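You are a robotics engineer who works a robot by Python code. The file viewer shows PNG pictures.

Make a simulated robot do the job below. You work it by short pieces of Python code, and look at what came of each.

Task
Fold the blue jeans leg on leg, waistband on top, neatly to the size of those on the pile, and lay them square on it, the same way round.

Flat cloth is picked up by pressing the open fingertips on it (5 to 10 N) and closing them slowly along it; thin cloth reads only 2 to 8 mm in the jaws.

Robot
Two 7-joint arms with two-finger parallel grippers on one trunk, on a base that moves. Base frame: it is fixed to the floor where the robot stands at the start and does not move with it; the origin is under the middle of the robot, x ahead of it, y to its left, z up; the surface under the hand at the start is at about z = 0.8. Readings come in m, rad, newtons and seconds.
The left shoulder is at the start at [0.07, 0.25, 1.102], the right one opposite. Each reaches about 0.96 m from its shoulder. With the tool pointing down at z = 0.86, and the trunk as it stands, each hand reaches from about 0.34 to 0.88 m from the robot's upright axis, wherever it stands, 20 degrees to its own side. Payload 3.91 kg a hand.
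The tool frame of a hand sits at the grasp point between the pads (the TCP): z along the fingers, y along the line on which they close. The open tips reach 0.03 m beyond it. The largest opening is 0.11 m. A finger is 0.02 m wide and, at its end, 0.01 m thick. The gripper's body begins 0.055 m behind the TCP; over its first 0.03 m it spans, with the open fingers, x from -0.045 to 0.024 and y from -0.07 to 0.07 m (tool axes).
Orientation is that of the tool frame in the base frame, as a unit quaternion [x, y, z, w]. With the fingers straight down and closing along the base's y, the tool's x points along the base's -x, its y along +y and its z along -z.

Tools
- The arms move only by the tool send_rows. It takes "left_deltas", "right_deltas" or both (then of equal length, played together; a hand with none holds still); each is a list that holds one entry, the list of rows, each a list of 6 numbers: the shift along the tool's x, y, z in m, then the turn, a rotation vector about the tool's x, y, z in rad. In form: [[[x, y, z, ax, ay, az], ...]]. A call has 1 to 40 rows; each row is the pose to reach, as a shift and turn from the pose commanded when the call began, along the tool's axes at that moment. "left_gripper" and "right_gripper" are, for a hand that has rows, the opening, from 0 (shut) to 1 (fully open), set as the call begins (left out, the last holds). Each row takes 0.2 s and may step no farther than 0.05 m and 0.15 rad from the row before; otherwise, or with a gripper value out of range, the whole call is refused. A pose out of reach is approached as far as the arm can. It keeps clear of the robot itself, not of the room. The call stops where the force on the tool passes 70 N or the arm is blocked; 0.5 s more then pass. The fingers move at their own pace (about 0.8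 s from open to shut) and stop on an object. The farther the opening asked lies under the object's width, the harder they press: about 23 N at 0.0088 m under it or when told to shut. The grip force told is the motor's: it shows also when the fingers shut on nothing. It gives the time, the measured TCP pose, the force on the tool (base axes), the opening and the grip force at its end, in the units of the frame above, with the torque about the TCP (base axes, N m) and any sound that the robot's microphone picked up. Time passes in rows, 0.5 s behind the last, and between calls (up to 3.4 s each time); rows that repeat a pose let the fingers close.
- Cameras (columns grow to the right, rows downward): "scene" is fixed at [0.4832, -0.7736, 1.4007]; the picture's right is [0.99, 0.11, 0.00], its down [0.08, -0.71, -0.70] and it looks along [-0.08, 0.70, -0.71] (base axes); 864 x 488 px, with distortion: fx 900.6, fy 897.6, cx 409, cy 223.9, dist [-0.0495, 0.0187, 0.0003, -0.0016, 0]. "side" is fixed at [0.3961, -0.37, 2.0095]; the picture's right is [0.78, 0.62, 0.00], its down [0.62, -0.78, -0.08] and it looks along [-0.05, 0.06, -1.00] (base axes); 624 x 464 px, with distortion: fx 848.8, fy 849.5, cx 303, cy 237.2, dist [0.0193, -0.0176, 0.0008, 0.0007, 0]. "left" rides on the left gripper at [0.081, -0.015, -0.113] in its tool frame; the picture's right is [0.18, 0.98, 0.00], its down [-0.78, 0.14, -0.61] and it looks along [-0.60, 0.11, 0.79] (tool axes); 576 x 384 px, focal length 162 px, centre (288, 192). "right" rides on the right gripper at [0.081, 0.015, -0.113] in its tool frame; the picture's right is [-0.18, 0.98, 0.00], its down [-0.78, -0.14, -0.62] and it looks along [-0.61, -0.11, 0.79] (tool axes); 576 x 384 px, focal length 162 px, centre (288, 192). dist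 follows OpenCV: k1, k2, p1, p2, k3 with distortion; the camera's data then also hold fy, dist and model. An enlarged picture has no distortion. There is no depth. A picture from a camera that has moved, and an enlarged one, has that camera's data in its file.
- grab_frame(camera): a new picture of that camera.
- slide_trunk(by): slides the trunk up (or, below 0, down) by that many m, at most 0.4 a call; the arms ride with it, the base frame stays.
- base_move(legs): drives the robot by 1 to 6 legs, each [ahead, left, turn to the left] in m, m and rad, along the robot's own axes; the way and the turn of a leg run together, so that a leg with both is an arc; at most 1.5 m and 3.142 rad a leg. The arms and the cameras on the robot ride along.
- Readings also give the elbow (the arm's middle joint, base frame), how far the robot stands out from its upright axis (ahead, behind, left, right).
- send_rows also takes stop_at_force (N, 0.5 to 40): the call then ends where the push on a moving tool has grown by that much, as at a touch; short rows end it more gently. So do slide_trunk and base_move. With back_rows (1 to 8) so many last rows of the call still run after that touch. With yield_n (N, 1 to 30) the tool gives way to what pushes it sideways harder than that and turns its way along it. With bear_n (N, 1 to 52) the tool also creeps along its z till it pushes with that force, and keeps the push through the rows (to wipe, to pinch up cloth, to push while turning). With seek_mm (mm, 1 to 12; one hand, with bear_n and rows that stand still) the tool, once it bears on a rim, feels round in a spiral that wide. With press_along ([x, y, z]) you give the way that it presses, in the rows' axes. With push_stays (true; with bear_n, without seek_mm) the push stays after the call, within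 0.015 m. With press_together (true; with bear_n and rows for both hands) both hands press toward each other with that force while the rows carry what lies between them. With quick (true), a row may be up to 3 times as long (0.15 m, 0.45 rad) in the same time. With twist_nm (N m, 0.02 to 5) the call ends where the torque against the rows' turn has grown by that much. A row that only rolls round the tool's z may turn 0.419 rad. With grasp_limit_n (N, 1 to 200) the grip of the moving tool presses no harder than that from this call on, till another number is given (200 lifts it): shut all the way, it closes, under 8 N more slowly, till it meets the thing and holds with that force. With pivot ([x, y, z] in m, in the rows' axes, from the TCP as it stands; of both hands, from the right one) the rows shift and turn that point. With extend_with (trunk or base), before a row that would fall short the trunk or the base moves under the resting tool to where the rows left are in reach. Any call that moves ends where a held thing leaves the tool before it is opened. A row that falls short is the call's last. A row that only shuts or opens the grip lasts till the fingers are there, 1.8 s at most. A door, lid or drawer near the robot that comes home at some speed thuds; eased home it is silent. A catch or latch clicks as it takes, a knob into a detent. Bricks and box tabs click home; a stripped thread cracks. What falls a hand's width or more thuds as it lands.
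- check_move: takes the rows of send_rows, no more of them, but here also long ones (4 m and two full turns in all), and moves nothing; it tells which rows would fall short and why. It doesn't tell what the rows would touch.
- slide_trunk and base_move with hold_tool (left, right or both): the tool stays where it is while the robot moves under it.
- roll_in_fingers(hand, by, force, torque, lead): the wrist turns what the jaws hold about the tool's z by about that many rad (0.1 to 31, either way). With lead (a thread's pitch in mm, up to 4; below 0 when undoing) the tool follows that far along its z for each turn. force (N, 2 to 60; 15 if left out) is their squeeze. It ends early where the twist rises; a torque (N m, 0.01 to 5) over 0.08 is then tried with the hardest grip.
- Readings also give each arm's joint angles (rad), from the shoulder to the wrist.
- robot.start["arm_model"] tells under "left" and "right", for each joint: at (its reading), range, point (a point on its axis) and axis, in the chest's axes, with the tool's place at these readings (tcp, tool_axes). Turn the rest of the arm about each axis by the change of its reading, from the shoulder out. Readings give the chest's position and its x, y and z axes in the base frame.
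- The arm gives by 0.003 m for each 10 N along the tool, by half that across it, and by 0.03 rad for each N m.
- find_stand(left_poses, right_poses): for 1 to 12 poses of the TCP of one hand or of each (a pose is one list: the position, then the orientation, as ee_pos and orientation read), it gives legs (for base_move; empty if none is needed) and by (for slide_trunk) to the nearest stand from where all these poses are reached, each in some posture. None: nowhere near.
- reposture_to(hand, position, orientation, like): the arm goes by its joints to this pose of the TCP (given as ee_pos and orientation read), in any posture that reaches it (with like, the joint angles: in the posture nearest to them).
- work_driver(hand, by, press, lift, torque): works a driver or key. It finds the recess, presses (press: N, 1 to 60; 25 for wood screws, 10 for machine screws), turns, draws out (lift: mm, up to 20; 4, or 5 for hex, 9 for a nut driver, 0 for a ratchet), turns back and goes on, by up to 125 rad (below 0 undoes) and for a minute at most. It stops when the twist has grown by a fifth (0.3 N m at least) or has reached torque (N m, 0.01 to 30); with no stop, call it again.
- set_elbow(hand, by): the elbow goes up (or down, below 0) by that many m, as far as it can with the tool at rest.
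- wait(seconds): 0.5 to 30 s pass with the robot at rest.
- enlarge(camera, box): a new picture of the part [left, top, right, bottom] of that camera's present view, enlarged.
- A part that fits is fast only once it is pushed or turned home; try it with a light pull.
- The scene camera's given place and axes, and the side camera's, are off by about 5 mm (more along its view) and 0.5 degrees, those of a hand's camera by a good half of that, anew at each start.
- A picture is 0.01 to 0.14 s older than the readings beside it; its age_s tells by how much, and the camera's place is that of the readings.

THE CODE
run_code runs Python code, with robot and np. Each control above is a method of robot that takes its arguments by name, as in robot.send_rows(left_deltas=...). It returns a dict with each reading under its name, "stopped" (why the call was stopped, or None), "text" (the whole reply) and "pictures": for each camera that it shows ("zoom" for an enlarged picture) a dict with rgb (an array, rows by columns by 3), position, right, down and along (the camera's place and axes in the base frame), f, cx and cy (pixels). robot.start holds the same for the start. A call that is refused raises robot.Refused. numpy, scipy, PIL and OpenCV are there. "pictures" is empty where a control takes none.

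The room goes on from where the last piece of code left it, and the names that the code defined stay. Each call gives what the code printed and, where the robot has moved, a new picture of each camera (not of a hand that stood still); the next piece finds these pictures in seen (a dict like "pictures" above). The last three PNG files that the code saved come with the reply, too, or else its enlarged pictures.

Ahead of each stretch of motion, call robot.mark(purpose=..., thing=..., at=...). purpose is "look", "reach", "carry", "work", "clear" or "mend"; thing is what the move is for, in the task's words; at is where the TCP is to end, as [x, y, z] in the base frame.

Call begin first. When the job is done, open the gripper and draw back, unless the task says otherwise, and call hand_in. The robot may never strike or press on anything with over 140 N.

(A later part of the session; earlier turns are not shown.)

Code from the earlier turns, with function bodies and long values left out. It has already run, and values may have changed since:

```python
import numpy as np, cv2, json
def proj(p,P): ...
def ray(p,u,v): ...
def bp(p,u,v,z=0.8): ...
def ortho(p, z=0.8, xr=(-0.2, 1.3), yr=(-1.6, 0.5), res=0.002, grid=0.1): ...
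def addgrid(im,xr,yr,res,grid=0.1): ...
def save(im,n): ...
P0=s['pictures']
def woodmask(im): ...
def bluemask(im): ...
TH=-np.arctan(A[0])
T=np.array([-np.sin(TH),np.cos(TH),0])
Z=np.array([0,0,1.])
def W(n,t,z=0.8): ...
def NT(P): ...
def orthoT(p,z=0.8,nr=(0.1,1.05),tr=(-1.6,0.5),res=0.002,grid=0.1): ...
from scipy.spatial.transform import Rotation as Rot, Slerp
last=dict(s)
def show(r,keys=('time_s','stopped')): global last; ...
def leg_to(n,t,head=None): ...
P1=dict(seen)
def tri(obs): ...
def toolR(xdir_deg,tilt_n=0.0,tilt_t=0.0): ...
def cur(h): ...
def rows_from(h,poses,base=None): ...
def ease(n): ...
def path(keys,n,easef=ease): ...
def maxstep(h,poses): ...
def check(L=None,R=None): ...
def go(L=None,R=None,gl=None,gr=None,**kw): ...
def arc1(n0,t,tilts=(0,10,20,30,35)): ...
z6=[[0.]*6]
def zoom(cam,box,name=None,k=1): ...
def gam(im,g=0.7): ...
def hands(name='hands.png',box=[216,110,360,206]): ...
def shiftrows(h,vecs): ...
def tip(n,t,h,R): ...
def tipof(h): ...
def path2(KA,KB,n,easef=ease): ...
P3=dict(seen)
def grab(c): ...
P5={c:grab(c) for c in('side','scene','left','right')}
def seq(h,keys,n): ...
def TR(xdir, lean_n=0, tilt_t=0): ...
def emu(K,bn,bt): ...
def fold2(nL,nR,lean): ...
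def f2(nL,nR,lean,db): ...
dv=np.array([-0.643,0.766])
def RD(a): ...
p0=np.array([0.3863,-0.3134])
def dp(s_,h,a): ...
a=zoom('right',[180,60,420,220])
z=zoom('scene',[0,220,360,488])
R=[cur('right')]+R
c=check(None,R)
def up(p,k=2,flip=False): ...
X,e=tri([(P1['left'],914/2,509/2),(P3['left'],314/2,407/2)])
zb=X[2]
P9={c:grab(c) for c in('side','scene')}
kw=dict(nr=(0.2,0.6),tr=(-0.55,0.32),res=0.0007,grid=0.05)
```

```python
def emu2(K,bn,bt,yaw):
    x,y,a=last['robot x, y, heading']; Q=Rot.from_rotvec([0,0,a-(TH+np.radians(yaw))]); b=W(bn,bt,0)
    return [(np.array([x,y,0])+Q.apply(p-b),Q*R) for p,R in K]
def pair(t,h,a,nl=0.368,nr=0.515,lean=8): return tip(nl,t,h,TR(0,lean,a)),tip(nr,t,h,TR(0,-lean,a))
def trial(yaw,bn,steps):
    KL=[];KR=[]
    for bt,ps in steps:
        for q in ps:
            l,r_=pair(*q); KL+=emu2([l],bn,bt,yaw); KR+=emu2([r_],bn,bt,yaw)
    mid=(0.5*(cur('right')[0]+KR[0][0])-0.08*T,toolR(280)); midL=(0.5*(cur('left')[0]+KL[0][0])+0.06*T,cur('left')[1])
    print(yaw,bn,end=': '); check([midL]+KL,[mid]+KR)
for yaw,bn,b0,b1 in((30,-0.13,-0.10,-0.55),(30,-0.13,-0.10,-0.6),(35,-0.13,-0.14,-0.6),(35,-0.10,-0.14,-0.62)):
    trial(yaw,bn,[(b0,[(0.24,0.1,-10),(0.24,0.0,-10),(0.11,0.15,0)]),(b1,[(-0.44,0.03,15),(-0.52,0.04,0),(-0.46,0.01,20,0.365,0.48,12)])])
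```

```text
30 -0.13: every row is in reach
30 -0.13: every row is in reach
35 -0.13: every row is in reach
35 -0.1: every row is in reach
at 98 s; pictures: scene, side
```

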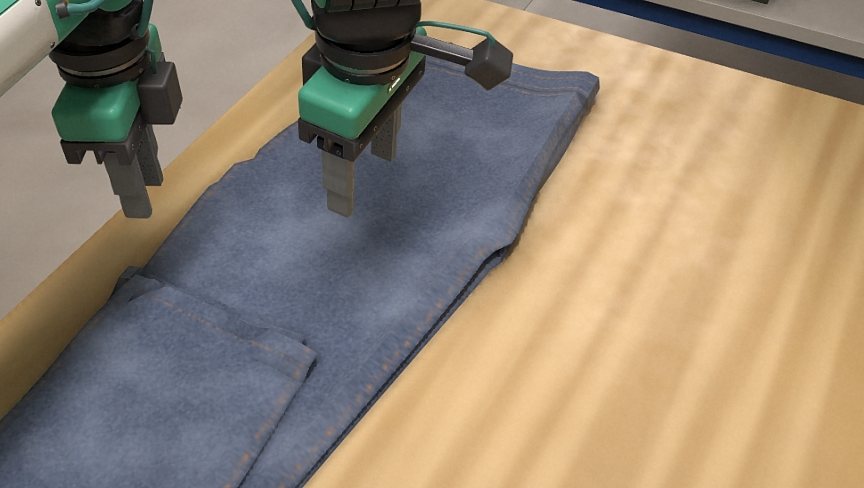

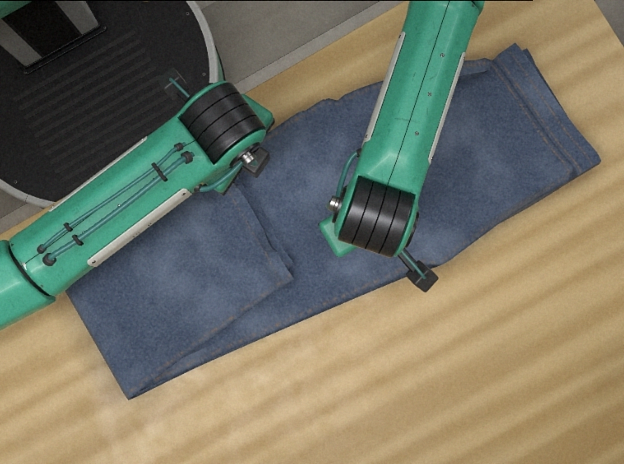

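```python
YAW=30; BN=-0.13
l,r_=pair(0.225,0.10,-10,0.36,0.525,9); eL=emu2([l],BN,-0.10,YAW)[0]; eR=emu2([r_],BN,-0.10,YAW)[0]
print(NT(eL[0]),NT(eR[0]))
sl=Slerp([0,1],Rot.concatenate([cur('left')[1],eL[1]]))
KL=[cur('left'),(W(0.445,-0.14,0.935),sl(0.35)),(W(0.44,-0.25,0.935),sl(0.7)),eL]
KR=[cur('right'),(W(0.39,-0.38,0.94),toolR(250)),(W(0.53,-0.44,0.94),toolR(295)),eR]
L,R=path2(KL,KR,27); print(maxstep('left',L),maxstep('right',R))
def clear(L,R):
    m=9
    for (p,A),(q,B) in zip(L,R):
        def pts(p,A): 
            o=[(0.081,0,-0.113,0.03),(-0.035,0,-0.12,0.03),(0,0.05,-0.09,0.035),(0,-0.05,-0.09,0.035),(0,0,-0.15,0.05),(0,0,-0.2,0.065)]
            return [(p+A.apply(x[:3]),x[3]) for x in o]
        m=min(m,min(np.linalg.norm(a-b)-ra-rb for a,ra in pts(p,A) for b,rb in pts(q,B)))
    return round(m,3)
print('clear',clear(L,R))
c=check(L,R)
```

```text
[ 0.43714188 -0.32066134  0.93218049] [ 0.58795642 -0.40821405  0.93218049]
(np.float64(0.022), 0.039) (np.float64(0.0318), 0.143)
clear 0.036
every row is in reach
at 98 s; pictures: scene, side
```

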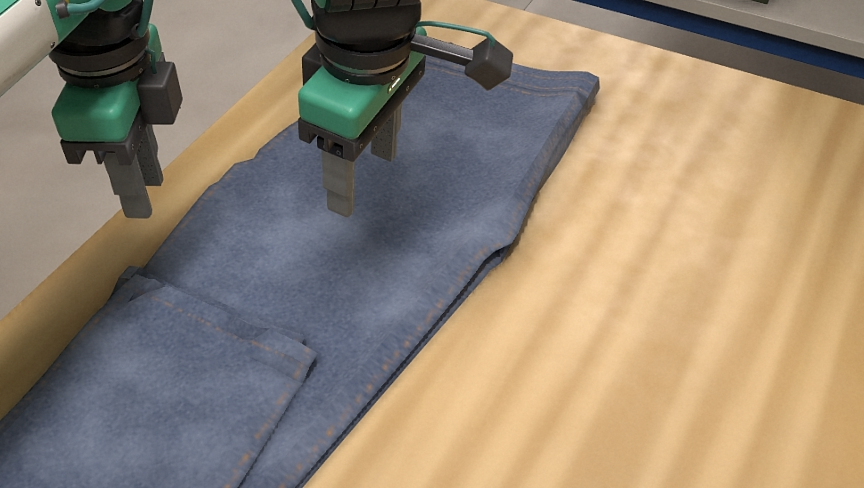

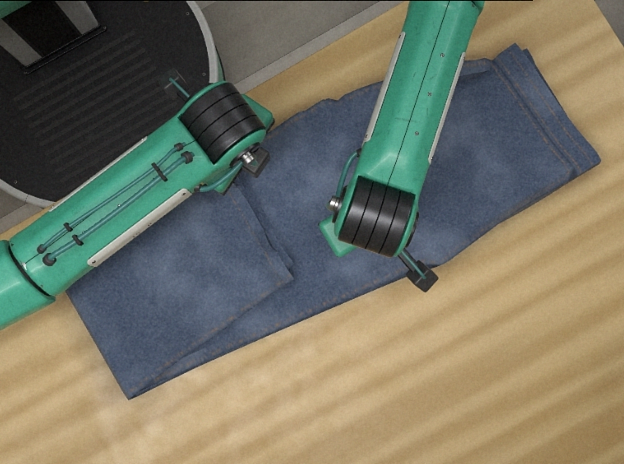

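```python
robot.mark(purpose='reach',thing='blue jeans, waistband',at=[float(v) for v in W(0.515,0.24,0.84)])
r=go(L,R,gl=0.45,gr=0.45)
if r['stopped'] is None:
    print('elbow',NT(last['left_elbow']))
    r=robot.base_move(legs=[leg_to(BN,-0.10,TH+np.radians(YAW))]); show(r); print(tipof('left'),tipof('right'))
```

```text
t 103.8 stopped: None
  left NTZ [ 0.4372 -0.3218  0.9334] F [ 0.2 -0.2 -0.3] w 0.0498 g 0.0 q [1.478, 0.494, -1.405, 1.731, -1.607, 1.473, 0.716] elb [0.28 0.06 1.07]
  right NTZ [ 0.5883 -0.4085  0.932 ] F [-0.3  0.5  0.1] w 0.049 g 0.0 q [1.59, 0.028, -1.555, 0.684, 1.646, -1.817, -1.932] elb [ 0.32 -0.6   1.11]
  base NT [-0.1483 -0.3625] rel heading -0.0024 chest z 1.1034
elbow [0.28075309 0.0587241  1.0742    ]
t 106.2 stopped: None
  left NTZ [0.3574 0.2297 0.936 ] F [-0.1  0.1 -0.2] w 0.0498 g 0.1 q [1.475, 0.499, -1.403, 1.735, -1.609, 1.466, 0.712] elb [0.03 0.49 1.07]
  right NTZ [0.5317 0.2276 0.9352] F [-0.5  0.5  0.2] w 0.049 g 0.1 q [1.59, 0.024, -1.555, 0.679, 1.644, -1.817, -1.934] elb [ 0.39 -0.07  1.11]
  base NT [-0.1337 -0.0897] rel heading 0.5086 chest z 1.1054
[0.36222021 0.22447518 0.10385062] [0.52704712 0.22239962 0.10302813]
at 106 s; pictures: scene, right, left, side
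```

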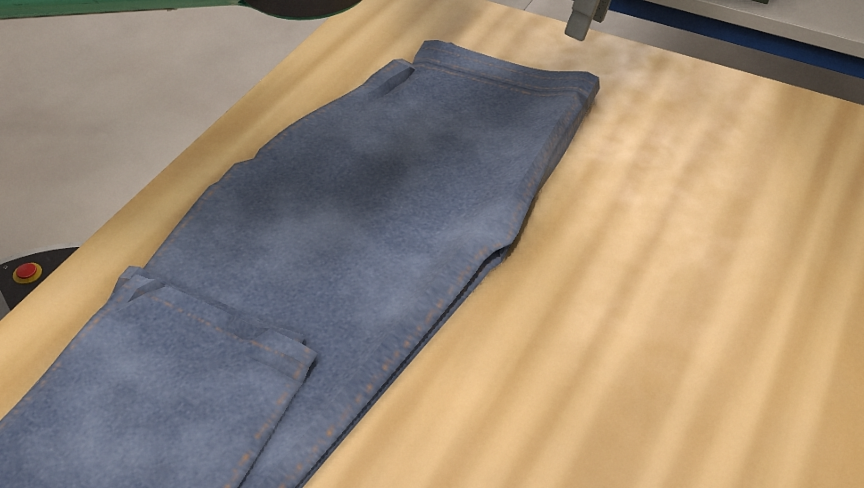

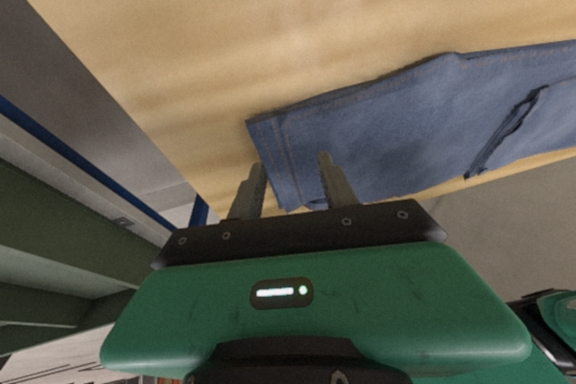

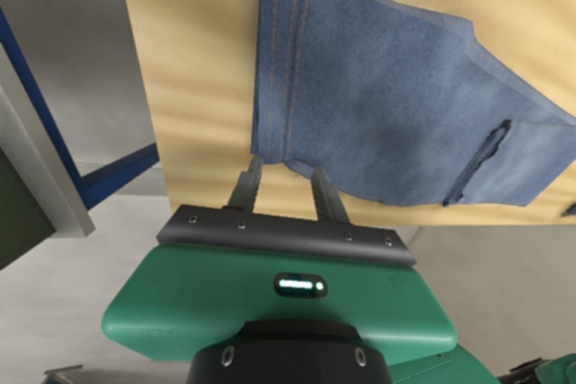

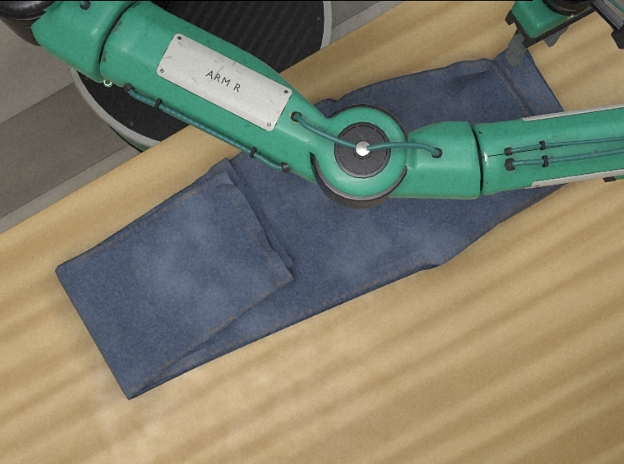

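```python
zl=zoom('left',[198,70,378,190]); zr=zoom('right',[198,80,378,200])
a=orthoT(zl,z=0.81,nr=(0.29,0.47),tr=(0.14,0.30),res=0.0003,grid=0.02)
b=orthoT(zr,z=0.815,nr=(0.41,0.59),tr=(0.14,0.30),res=0.0003,grid=0.02)
save(gam(np.hstack([a,b[:a.shape[0]]])),'o.png')
ps=grab('side'); kw=dict(nr=(0.2,0.6),tr=(-0.55,0.32),res=0.0007,grid=0.05); save(gam(orthoT(ps,z=0.815,**kw)),'o2.png')
```

```text
at 106 s; pictures: o.png, o2.png
```

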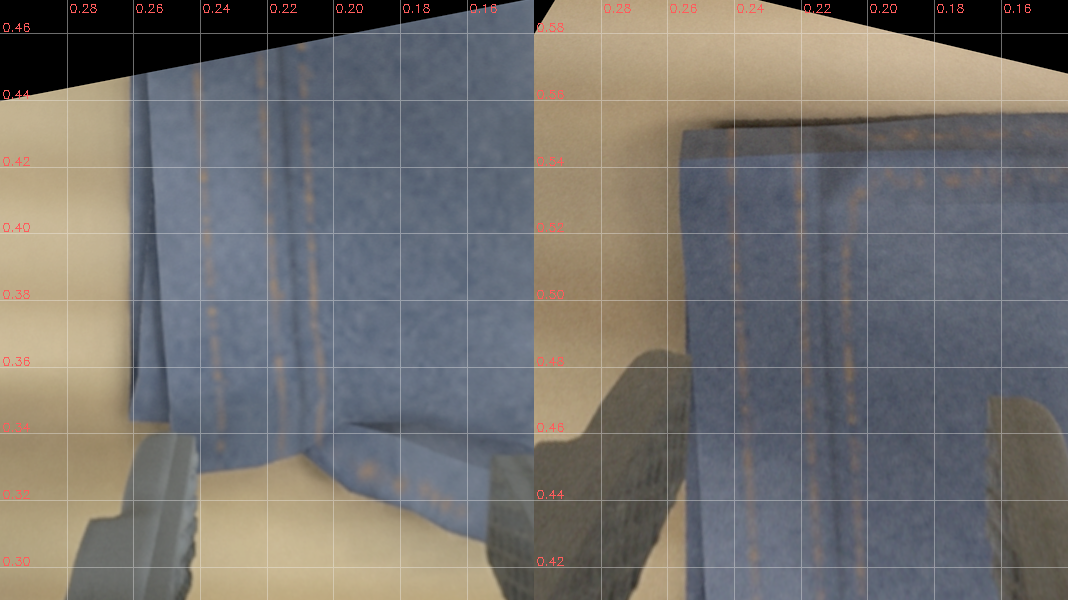

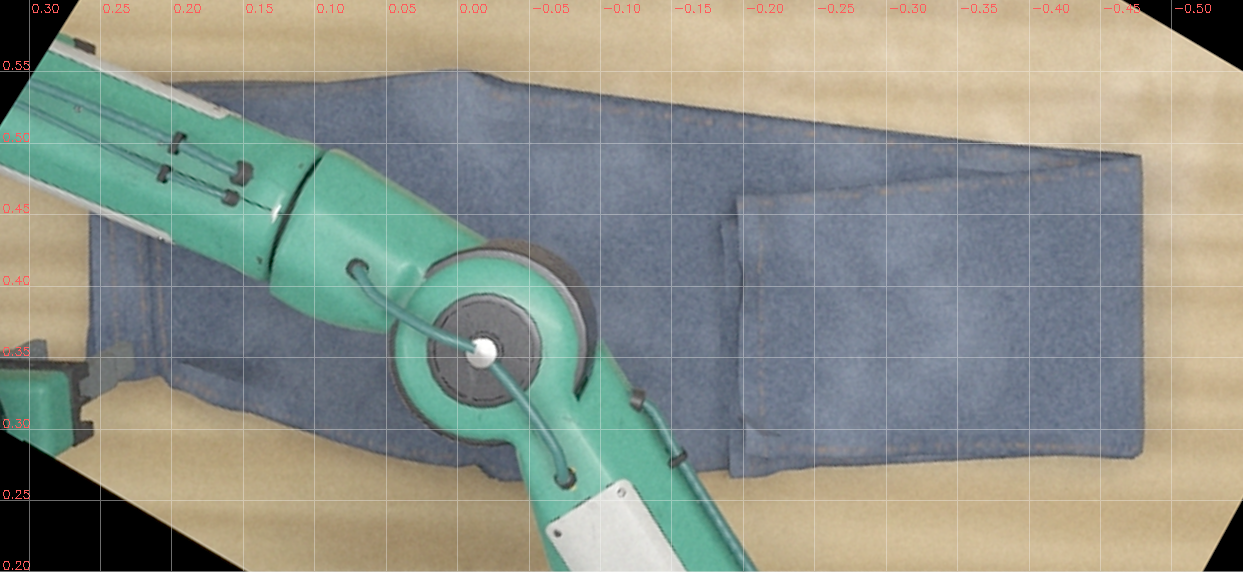

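```python
RL3,RR3=TR(0,9,-6.5),TR(0,-9,-6.5)
L,R=path2([cur('left'),tip(0.368,0.2394,0.05,RL3),tip(0.368,0.2394,0.012,RL3)],[cur('right'),tip(0.522,0.2344,0.05,RR3),tip(0.522,0.2344,0.012,RR3)],7)
print('clear',clear(L,R))
r=go(L,R)
m0={h:NT(last[h+'_moment']) for h in('left','right')}
r=robot.send_rows(left_deltas=[z6*7],right_deltas=[z6*7],bear_n=7); show(r); print(tipof('left'),tipof('right'))
for h in m0: print(h,'moment',np.round(NT(last[h+'_moment'])-m0[h],3))
hands(); z=zoom('scene',[390,0,630,130]); save(gam(z['rgb']),'z1.png')
```

```text
clear 0.025
t 108.5 stopped: None
  left NTZ [0.3649 0.2436 0.8423] F [0.1 0.1 0.1] w 0.0498 g 0.0 q [1.368, 0.49, -1.494, 1.688, -1.759, 1.379, 0.684] elb [0.03 0.48 1.03]
  right NTZ [0.5278 0.2376 0.8426] F [-0.   0.1 -0.1] w 0.049 g 0.6 q [1.456, 0.026, -1.539, 0.689, 1.576, -1.662, -1.955] elb [ 0.39 -0.07  1.06]
  base NT [-0.1336 -0.0899] rel heading 0.5066 chest z 1.1049
t 110.1 stopped: None
  left NTZ [0.3655 0.2428 0.836 ] F [-0.6  1.8  6.8] w 0.0497 g 0.1 q [1.36, 0.487, -1.499, 1.679, -1.768, 1.37, 0.681] elb [0.03 0.48 1.03]
  right NTZ [0.526  0.2371 0.8364] F [2.  0.7 7.4] w 0.049 g 0.1 q [1.445, 0.028, -1.539, 0.693, 1.567, -1.651, -1.951] elb [ 0.39 -0.08  1.05]
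  base NT [-0.1336 -0.0898] rel heading 0.5066 chest z 1.1054
[0.3700615  0.23937928 0.00354772] [0.52146268 0.23384634 0.00392915]
left moment [-0.001  0.085  0.01 ]
right moment [ 0.045 -0.09  -0.01 ]
at 110 s; pictures: scene, right, left, side, hands.png, z1.png
```

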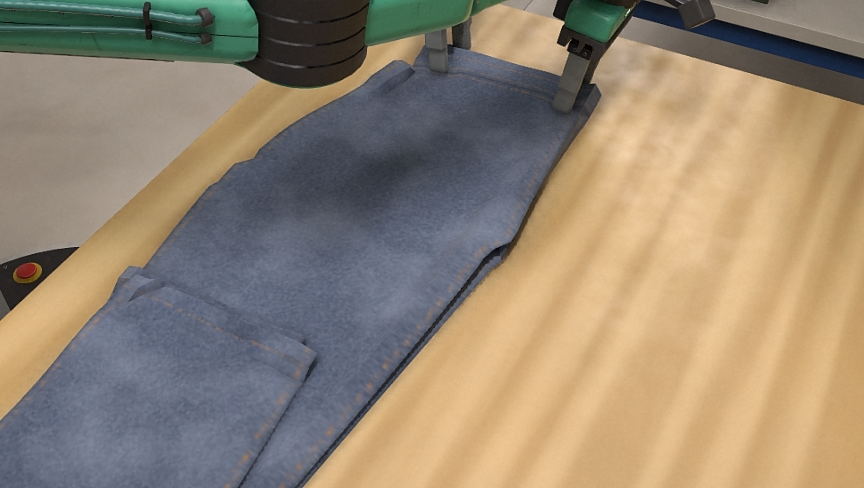

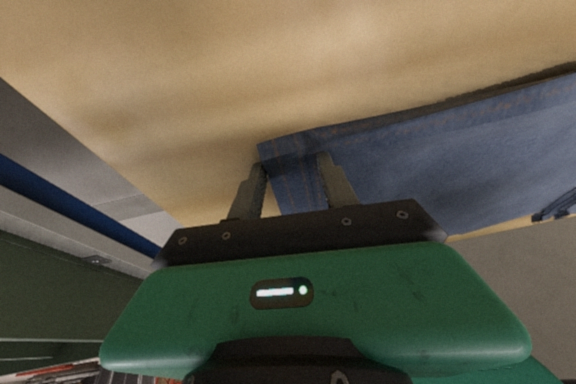

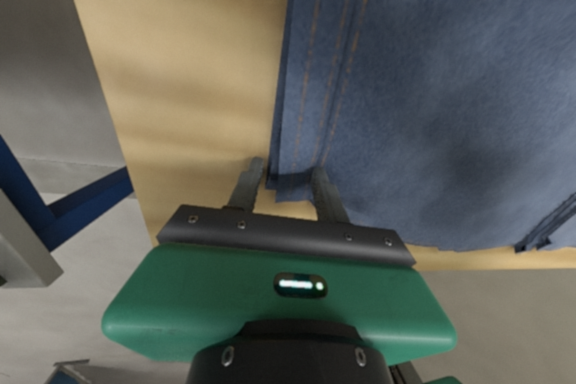

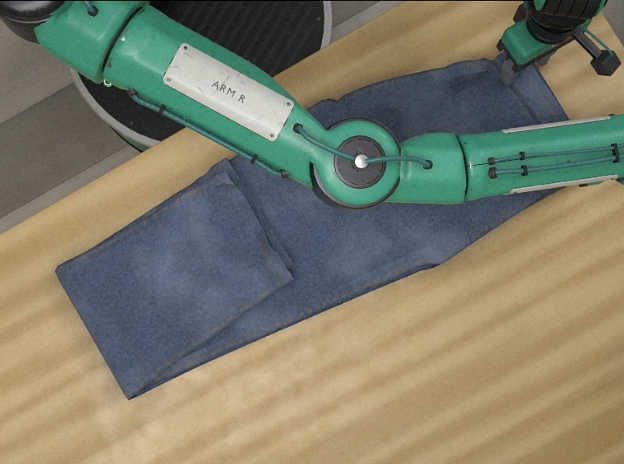

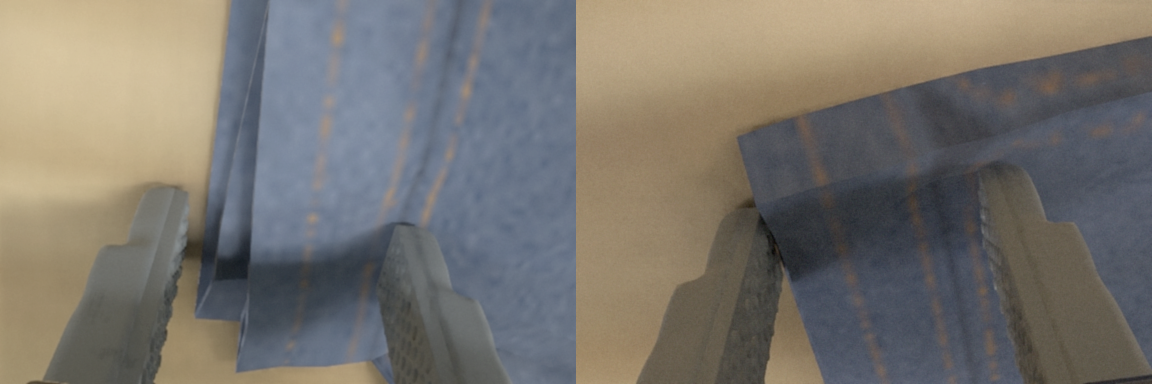

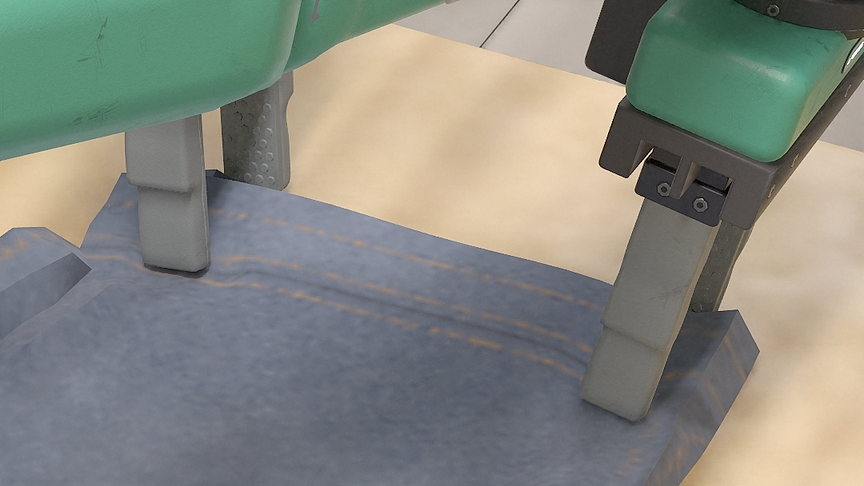

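```python
robot.mark(purpose='work',thing='blue jeans: pinch up the waistband',at=[float(v) for v in W(0.526,0.219,0.838)])
u=np.clip(np.arange(1,12)/10,0,1); dv3=-T*0.018+Z*0.0015
r=robot.send_rows(left_deltas=[shiftrows('left',[dv3*x for x in u])],right_deltas=[shiftrows('right',[dv3*x for x in u])],left_gripper=0,right_gripper=0,bear_n=7,grasp_limit_n=7.5); show(r)
hands(); z=zoom('scene',[390,0,630,130]); save(gam(z['rgb']),'z1.png')
```

```text
t 112.8 stopped: None
  left NTZ [0.3665 0.2246 0.8375] F [-0.1  1.3  6.4] w 0.0204 g 4.1 q [1.36, 0.457, -1.501, 1.691, -1.784, 1.374, 0.726] elb [0.04 0.47 1.03]
  right NTZ [0.5246 0.2202 0.8372] F [-0.8  2.6  7.6] w 0.0226 g 4.9 q [1.44, 0.094, -1.531, 0.798, 1.566, -1.655, -1.916] elb [ 0.41 -0.1   1.05]
  base NT [-0.1335 -0.0899] rel heading 0.5066 chest z 1.1053
at 113 s; pictures: scene, right, left, side, hands.png, z1.png
```

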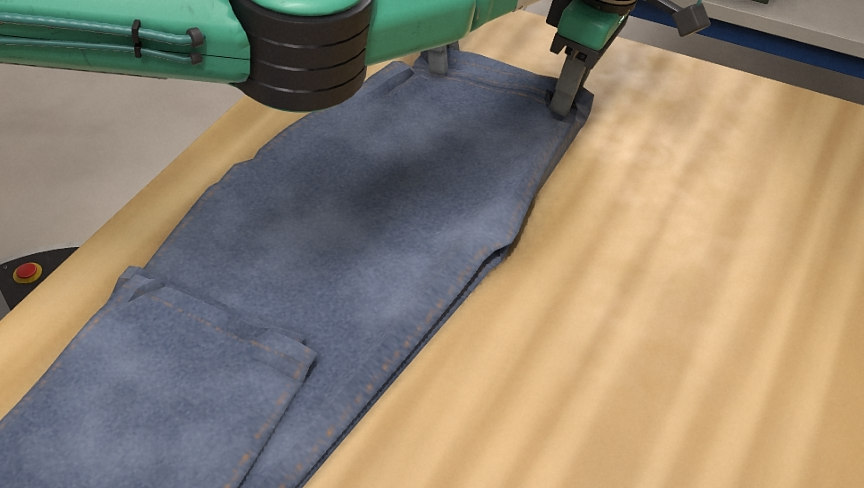

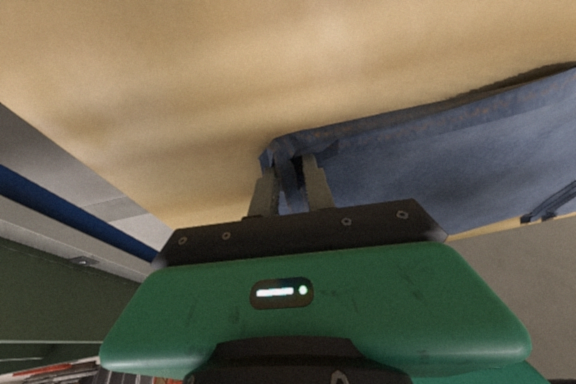

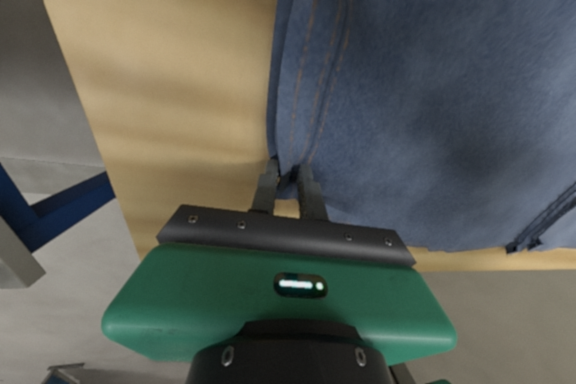

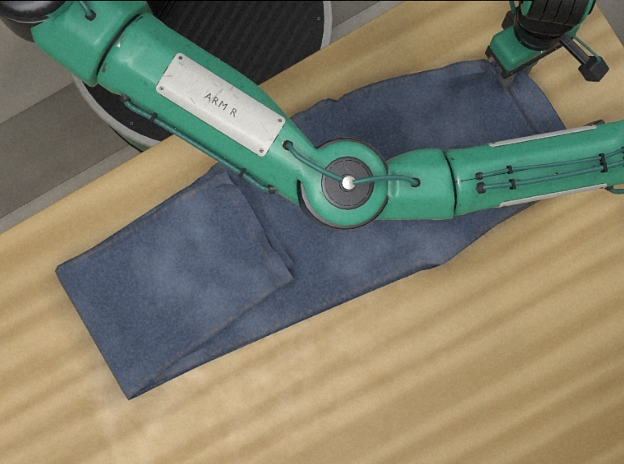

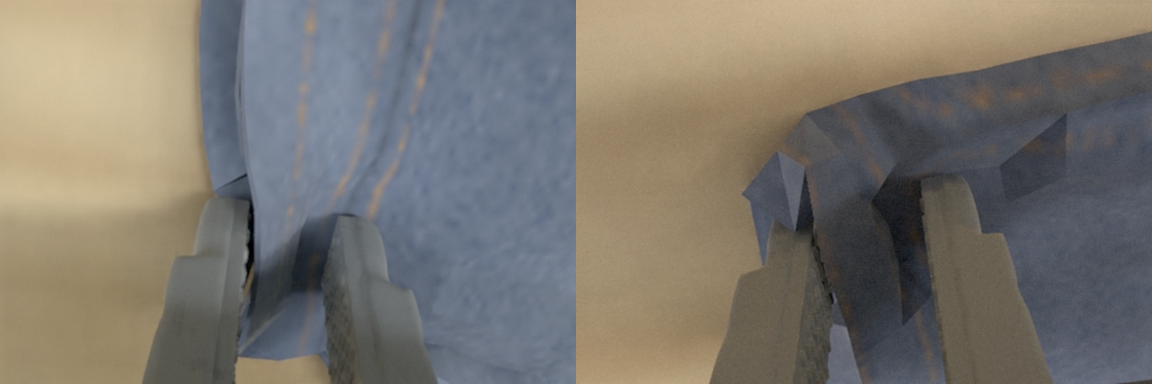

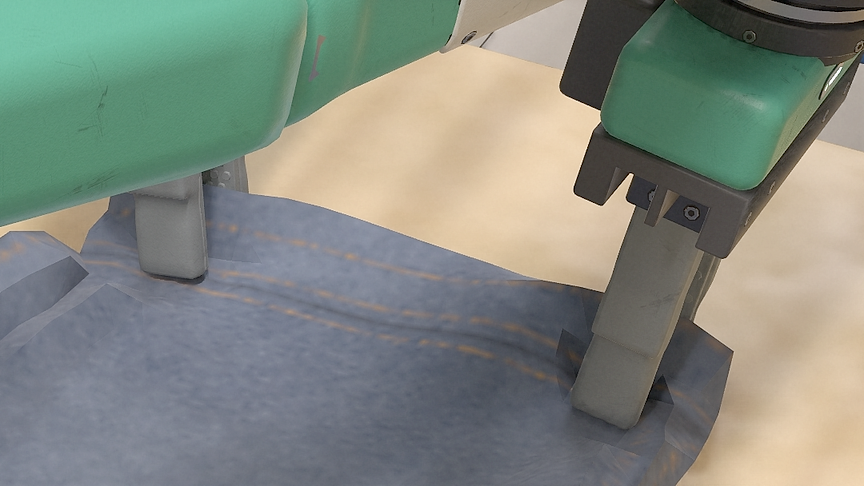

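```python
sh=[-T*d for d in (0.002,0.003,0.003,0.003)]
r=robot.send_rows(left_deltas=[shiftrows('left',sh)],right_deltas=[shiftrows('right',sh)],left_gripper=0,right_gripper=0,bear_n=6,grasp_limit_n=200); show(r); print(r['text'][:300])
hands(); z=zoom('scene',[390,0,630,130]); save(gam(z['rgb']),'z1.png')
```

```text
t 114.1 stopped: None
  left NTZ [0.367  0.2227 0.8408] F [1.7 1.8 8.6] w 0.0081 g 23.5 q [1.365, 0.454, -1.499, 1.693, -1.784, 1.381, 0.735] elb [0.04 0.47 1.03]
  right NTZ [0.5248 0.2171 0.8381] F [-1.5  1.9  6.7] w 0.0074 g 9.9 q [1.44, 0.105, -1.529, 0.815, 1.566, -1.656, -1.913] elb [ 0.41 -0.1   1.05]
  base NT [-0.1335 -0.0899] rel heading 0.5066 chest z 1.1053
time_s: 114.1
left_ee_pos: [0.4225, 0.0759, 0.8408]
left_orientation: [0.979, -0.177, 0.067, 0.068]
left_force: [2.2, 1.1, 8.6]
left_mean force: [2.25, 1.35, 8.9]
left_moment: [-0.02, -0.02, -0.03]
left_width: 0.0081
left_finger_force: 23.5
left_joint angles: [1.365, 0.454, -1.499, 1.693, -1.784, 1.
at 114 s; pictures: scene, right, left, side, hands.png, z1.png
```

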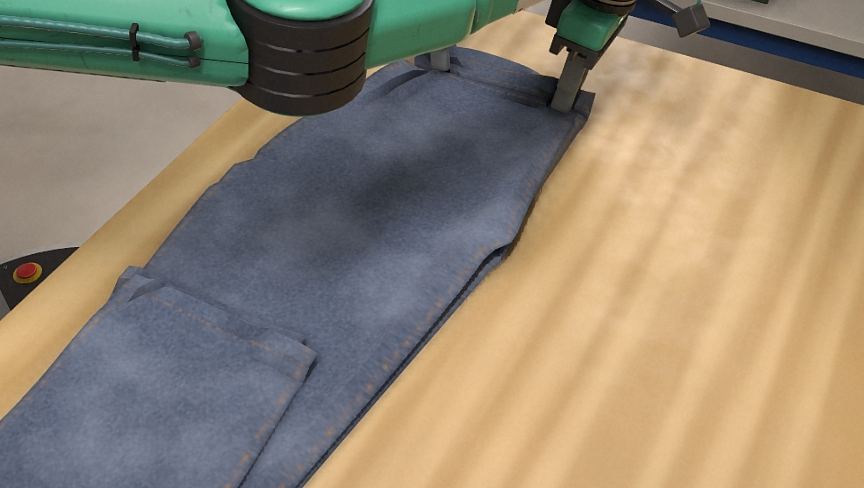

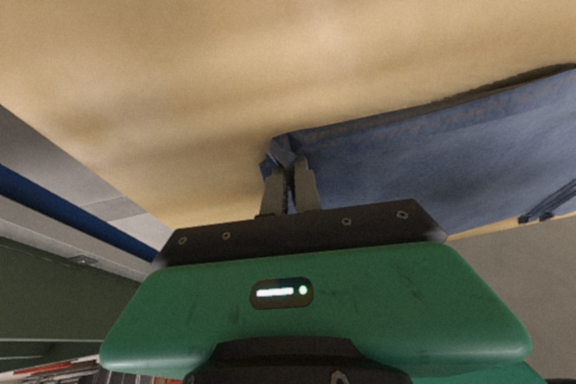

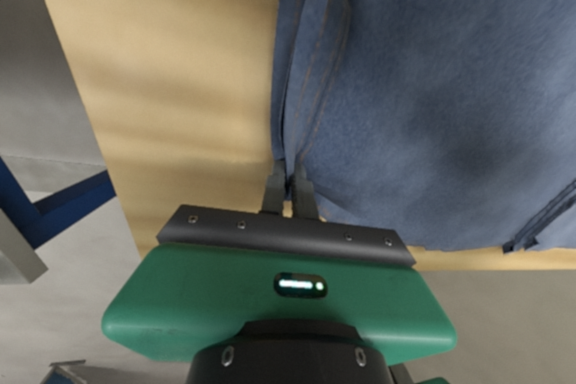

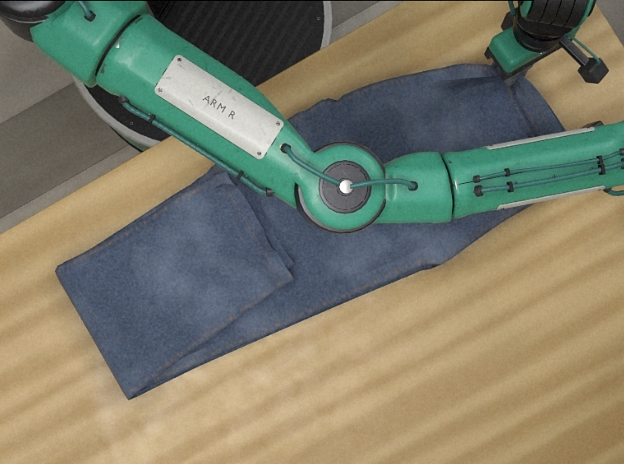

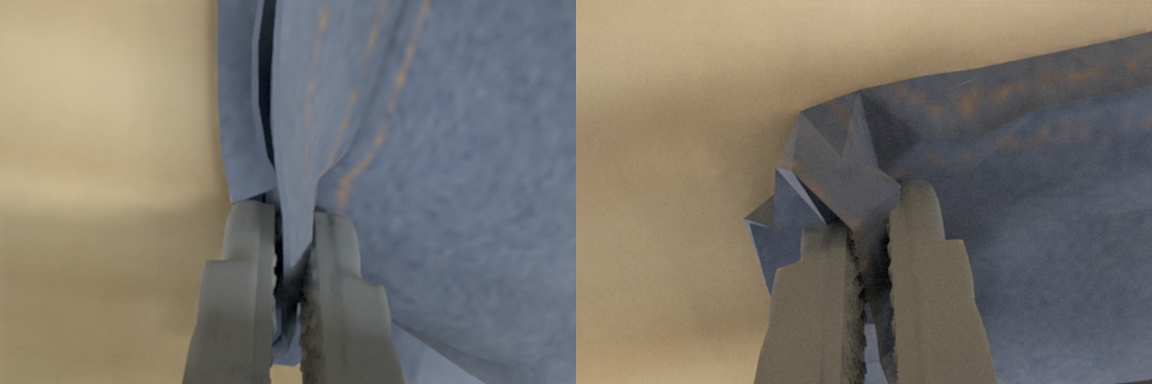

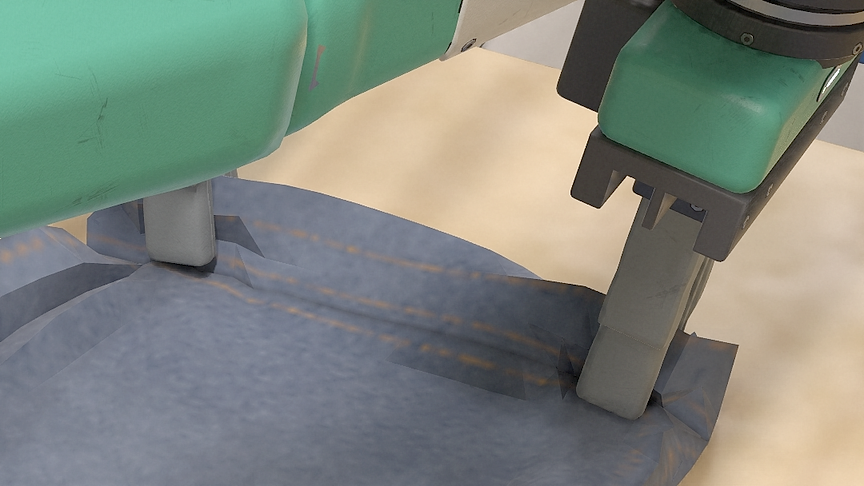

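```python
r=robot.send_rows(right_deltas=[z6*2],right_gripper=0,grasp_limit_n=25); show(r)
```

```text
t 114.6 stopped: None
  left NTZ [0.367  0.2226 0.8408] F [1.8 2.  8.6] w 0.0081 g 22.5 q [1.365, 0.454, -1.499, 1.693, -1.784, 1.381, 0.735] elb [0.04 0.47 1.03]
  right NTZ [0.5248 0.2171 0.8381] F [-1.6  2.   6.6] w 0.0074 g 10.0 q [1.44, 0.105, -1.529, 0.815, 1.566, -1.656, -1.913] elb [ 0.41 -0.1   1.05]
  base NT [-0.1335 -0.0899] rel heading 0.5066 chest z 1.1053
at 115 s; pictures: scene, side
```

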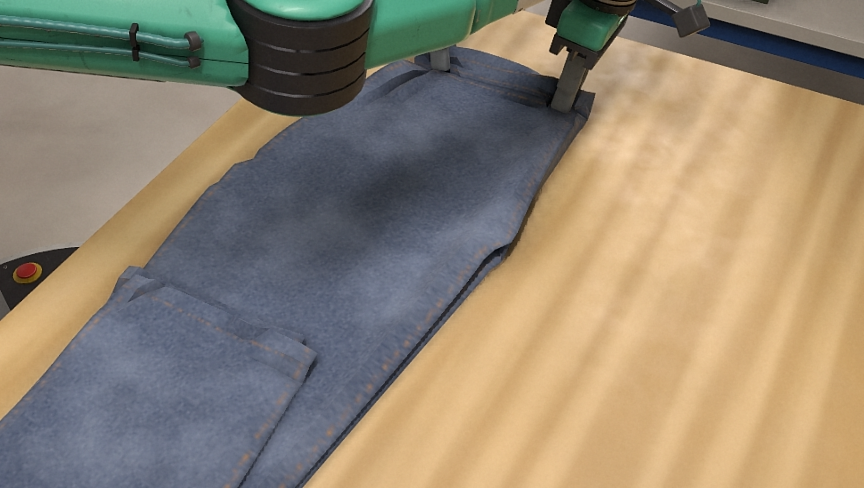

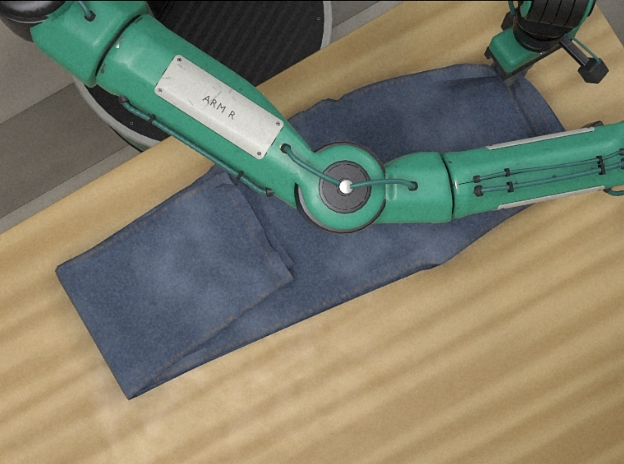

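```python
r=robot.send_rows(right_deltas=[z6],right_gripper=0.068,grasp_limit_n=200); show(r)
r=robot.send_rows(right_deltas=[z6],right_gripper=0); show(r)
hands();
```

```text
t 117.3 stopped: None
  left NTZ [0.3672 0.2225 0.8407] F [1.1 2.1 8.9] w 0.008 g 22.4 q [1.365, 0.454, -1.499, 1.695, -1.782, 1.382, 0.735] elb [0.04 0.47 1.03]
  right NTZ [0.5244 0.2169 0.8404] F [-0.3  1.   1.2] w 0.0076 g 1.1 q [1.442, 0.106, -1.524, 0.82, 1.566, -1.663, -1.909] elb [ 0.41 -0.1   1.05]
  base NT [-0.1335 -0.0899] rel heading 0.5066 chest z 1.1053
t 117.8 stopped: None
  left NTZ [0.3672 0.2225 0.8407] F [1.2 2.1 8.9] w 0.008 g 22.8 q [1.365, 0.454, -1.499, 1.695, -1.782, 1.382, 0.735] elb [0.04 0.47 1.03]
  right NTZ [0.5243 0.2169 0.8405] F [-1.   1.1  1.8] w 0.005 g 22.0 q [1.443, 0.103, -1.527, 0.817, 1.564, -1.667, -1.908] elb [ 0.41 -0.1   1.05]
  base NT [-0.1335 -0.0899] rel heading 0.5066 chest z 1.1053
at 118 s; pictures: scene, side, hands.png
```

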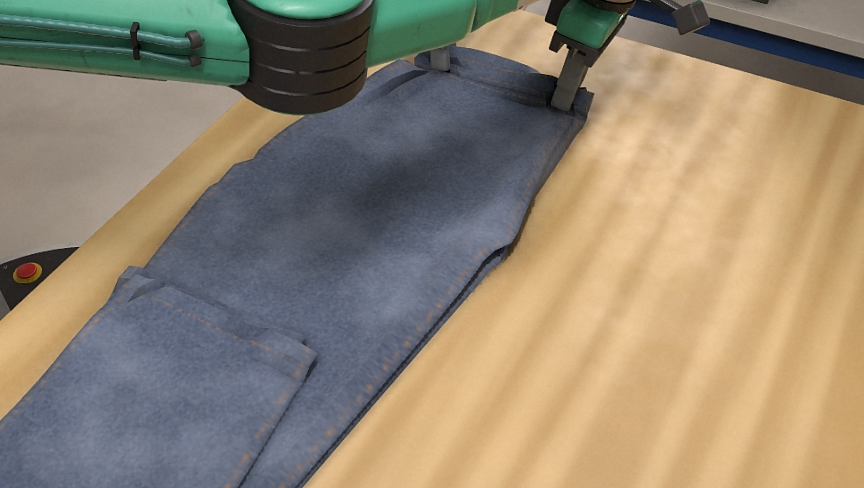

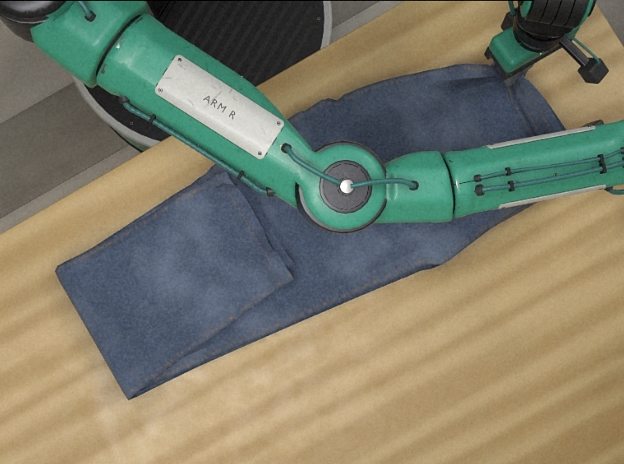

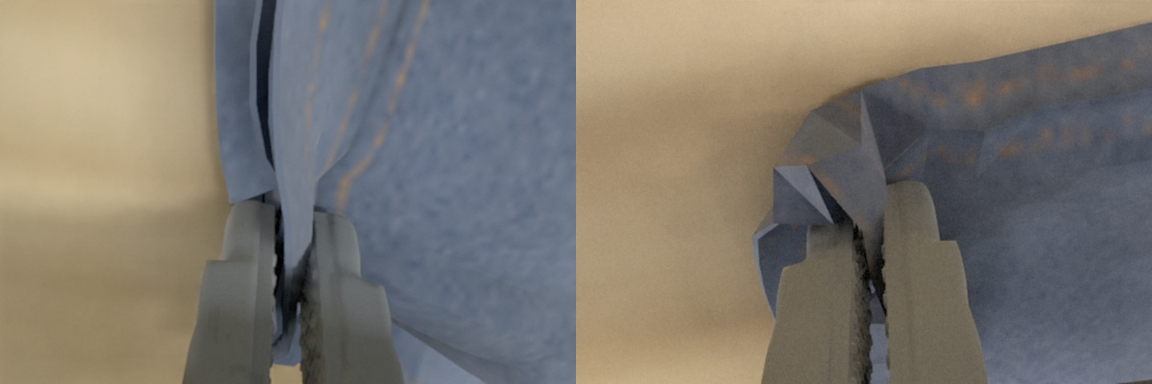

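```python
nl3,nr3=0.370,0.521
def P3_(t,h,a,dl=0.0,dr=-0.005): return tip(nl3,t+dl,h,TR(0,9,a)),tip(nr3,t+dr,h,TR(0,-9,a))
a1,a2=P3_(0.20,0.05,-4),P3_(0.11,0.145,3)
L,R=path2([cur('left'),a1[0],a2[0]],[cur('right'),a1[1],a2[1]],12)
robot.mark(purpose='work',thing='blue jeans: fold the waistband over on top',at=[float(v) for v in W(0.521,-0.45,0.86)])
r=go(L,R); print(tipof('left'),tipof('right'))
hands(box=[180,60,420,220]);
```

```text
t 120.6 stopped: None
  left NTZ [0.3642 0.1083 0.9738] F [ 3.   0.1 -0.8] w 0.0062 g 18.3 q [1.593, 0.197, -1.443, 1.735, -1.695, 1.655, 1.007] elb [0.12 0.4  1.11]
  right NTZ [0.5264 0.1021 0.9706] F [-3.4  0.3 -1.5] w 0.0048 g 21.4 q [1.543, 0.513, -1.374, 1.358, 1.672, -1.726, -1.77] elb [ 0.45 -0.26  1.1 ]
  base NT [-0.1336 -0.0898] rel heading 0.5066 chest z 1.1045
[0.36897585 0.1098099  0.14121948] [0.52158803 0.10363383 0.13802446]
at 121 s; pictures: scene, right, left, side, hands.png
```

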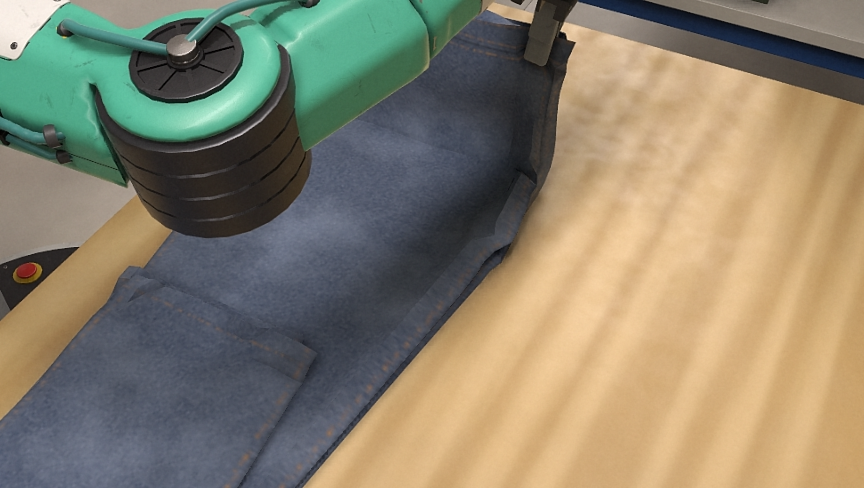

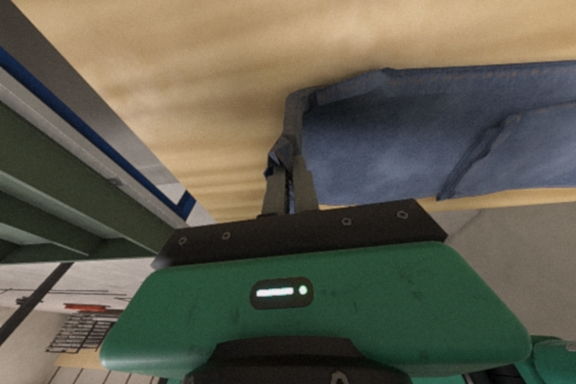

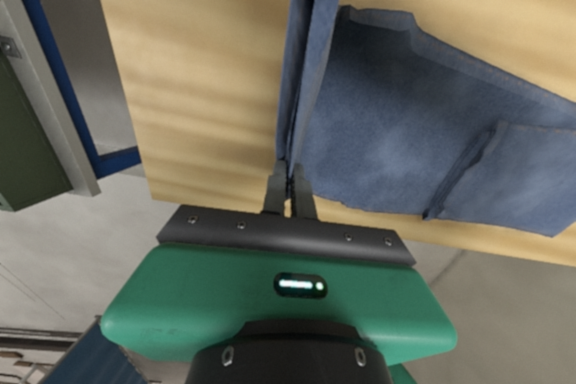

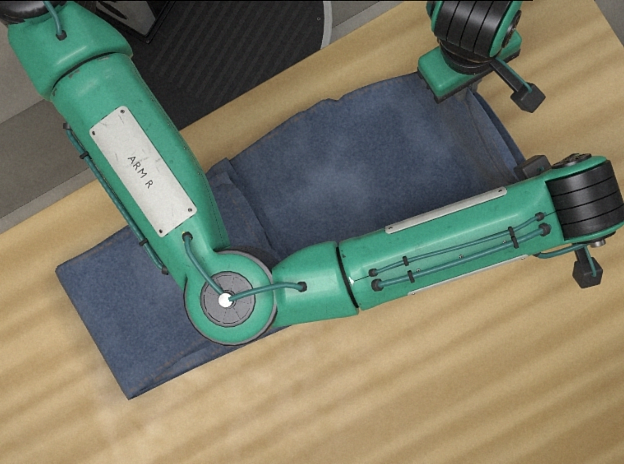

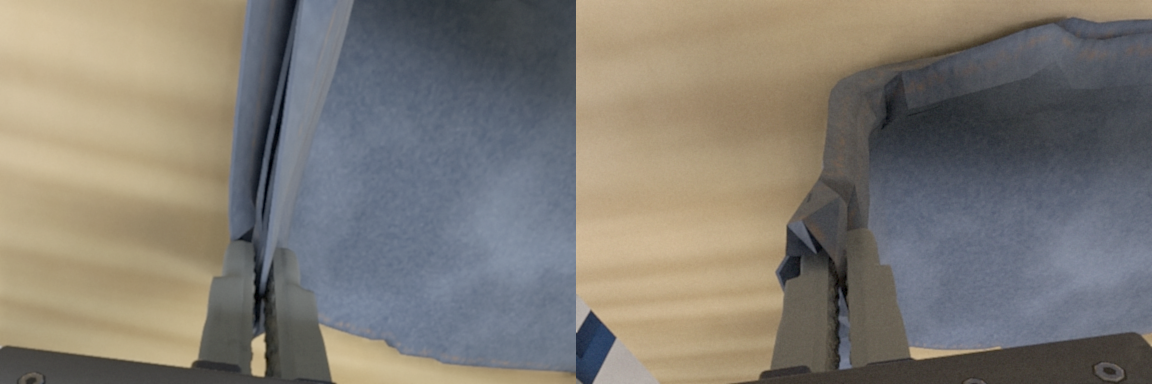

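```python
for b1 in (-0.44,-0.47,-0.50,-0.53):
    KL=[];KR=[]
    for q in [(-0.36,0.10,10),(-0.44,0.03,15),(-0.50,0.04,0),(-0.46,0.01,18,0.365,0.485,12)]:
        l,r_=pair(*q); KL+=emu2([l],BN,b1,29); KR+=emu2([r_],BN,b1,29)
    print(b1,end=': '); check(KL,KR)
```

```text
-0.44: every row is in reach
-0.47: every row is in reach
-0.5: every row is in reach
-0.53: every row is in reach
at 121 s; pictures: scene, side
```

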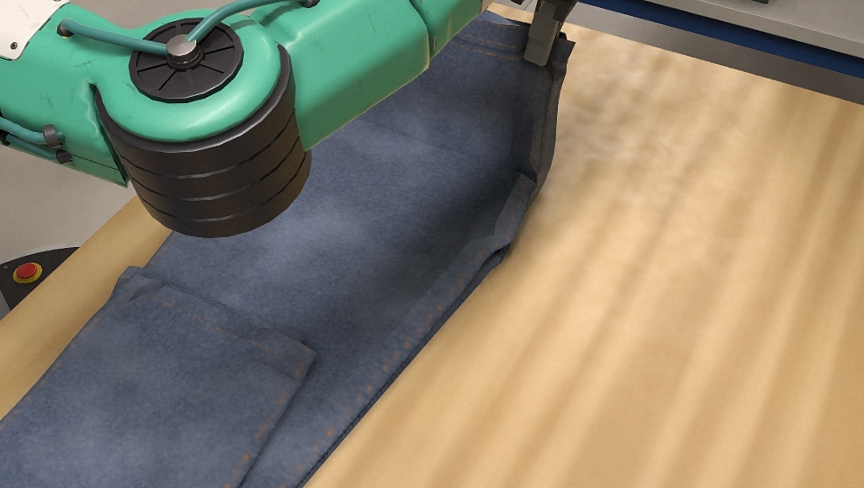

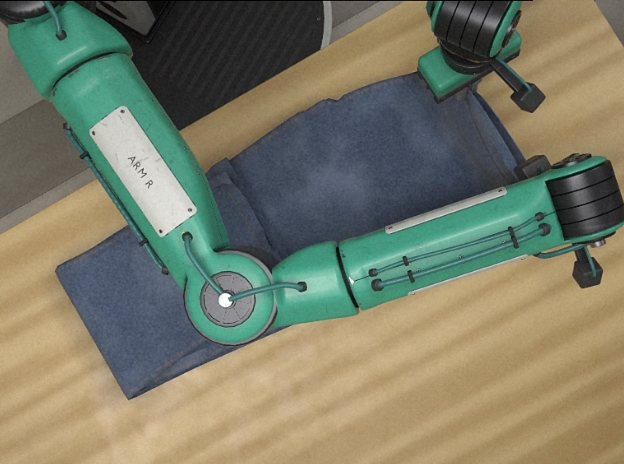

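```python
a1=P3_(0.095,0.19,5); L,R=path2([cur('left'),a1[0]],[cur('right'),a1[1]],4); r=go(L,R)
x,y,hd=last['robot x, y, heading']
r=robot.base_move(legs=[leg_to(-0.1336,-0.44,hd)]); show(r); print(tipof('left'),tipof('right'))
h1=hands('h1.png',box=[120,40,456,264])
```

```text
t 122.0 stopped: None
  left NTZ [0.366  0.0927 1.022 ] F [ 0.9 -0.2 -0.6] w 0.0062 g 18.1 q [1.67, 0.143, -1.401, 1.691, -1.63, 1.728, 1.018] elb [0.13 0.38 1.14]
  right NTZ [0.5266 0.0872 1.0226] F [-1.6 -0.3 -1.5] w 0.0048 g 22.0 q [1.613, 0.552, -1.347, 1.386, 1.73, -1.766, -1.763] elb [ 0.45 -0.27  1.12]
  base NT [-0.1336 -0.0899] rel heading 0.5066 chest z 1.1036
t 125.0 stopped: None
  left NTZ [ 0.3699 -0.2546  1.0219] F [ 1.3  0.3 -0.7] w 0.0062 g 18.7 q [1.67, 0.143, -1.401, 1.693, -1.628, 1.73, 1.019] elb [0.14 0.04 1.14]
  right NTZ [ 0.5308 -0.2594  1.0224] F [-1.9  0.7 -1.7] w 0.0048 g 21.5 q [1.613, 0.552, -1.347, 1.388, 1.73, -1.765, -1.763] elb [ 0.46 -0.62  1.12]
  base NT [-0.1309 -0.4406] rel heading 0.5136 chest z 1.1035
[ 0.37450602 -0.25215192  0.18935363] [ 0.52609237 -0.25679565  0.18988055]
at 125 s; pictures: scene, right, left, side, h1.png
```

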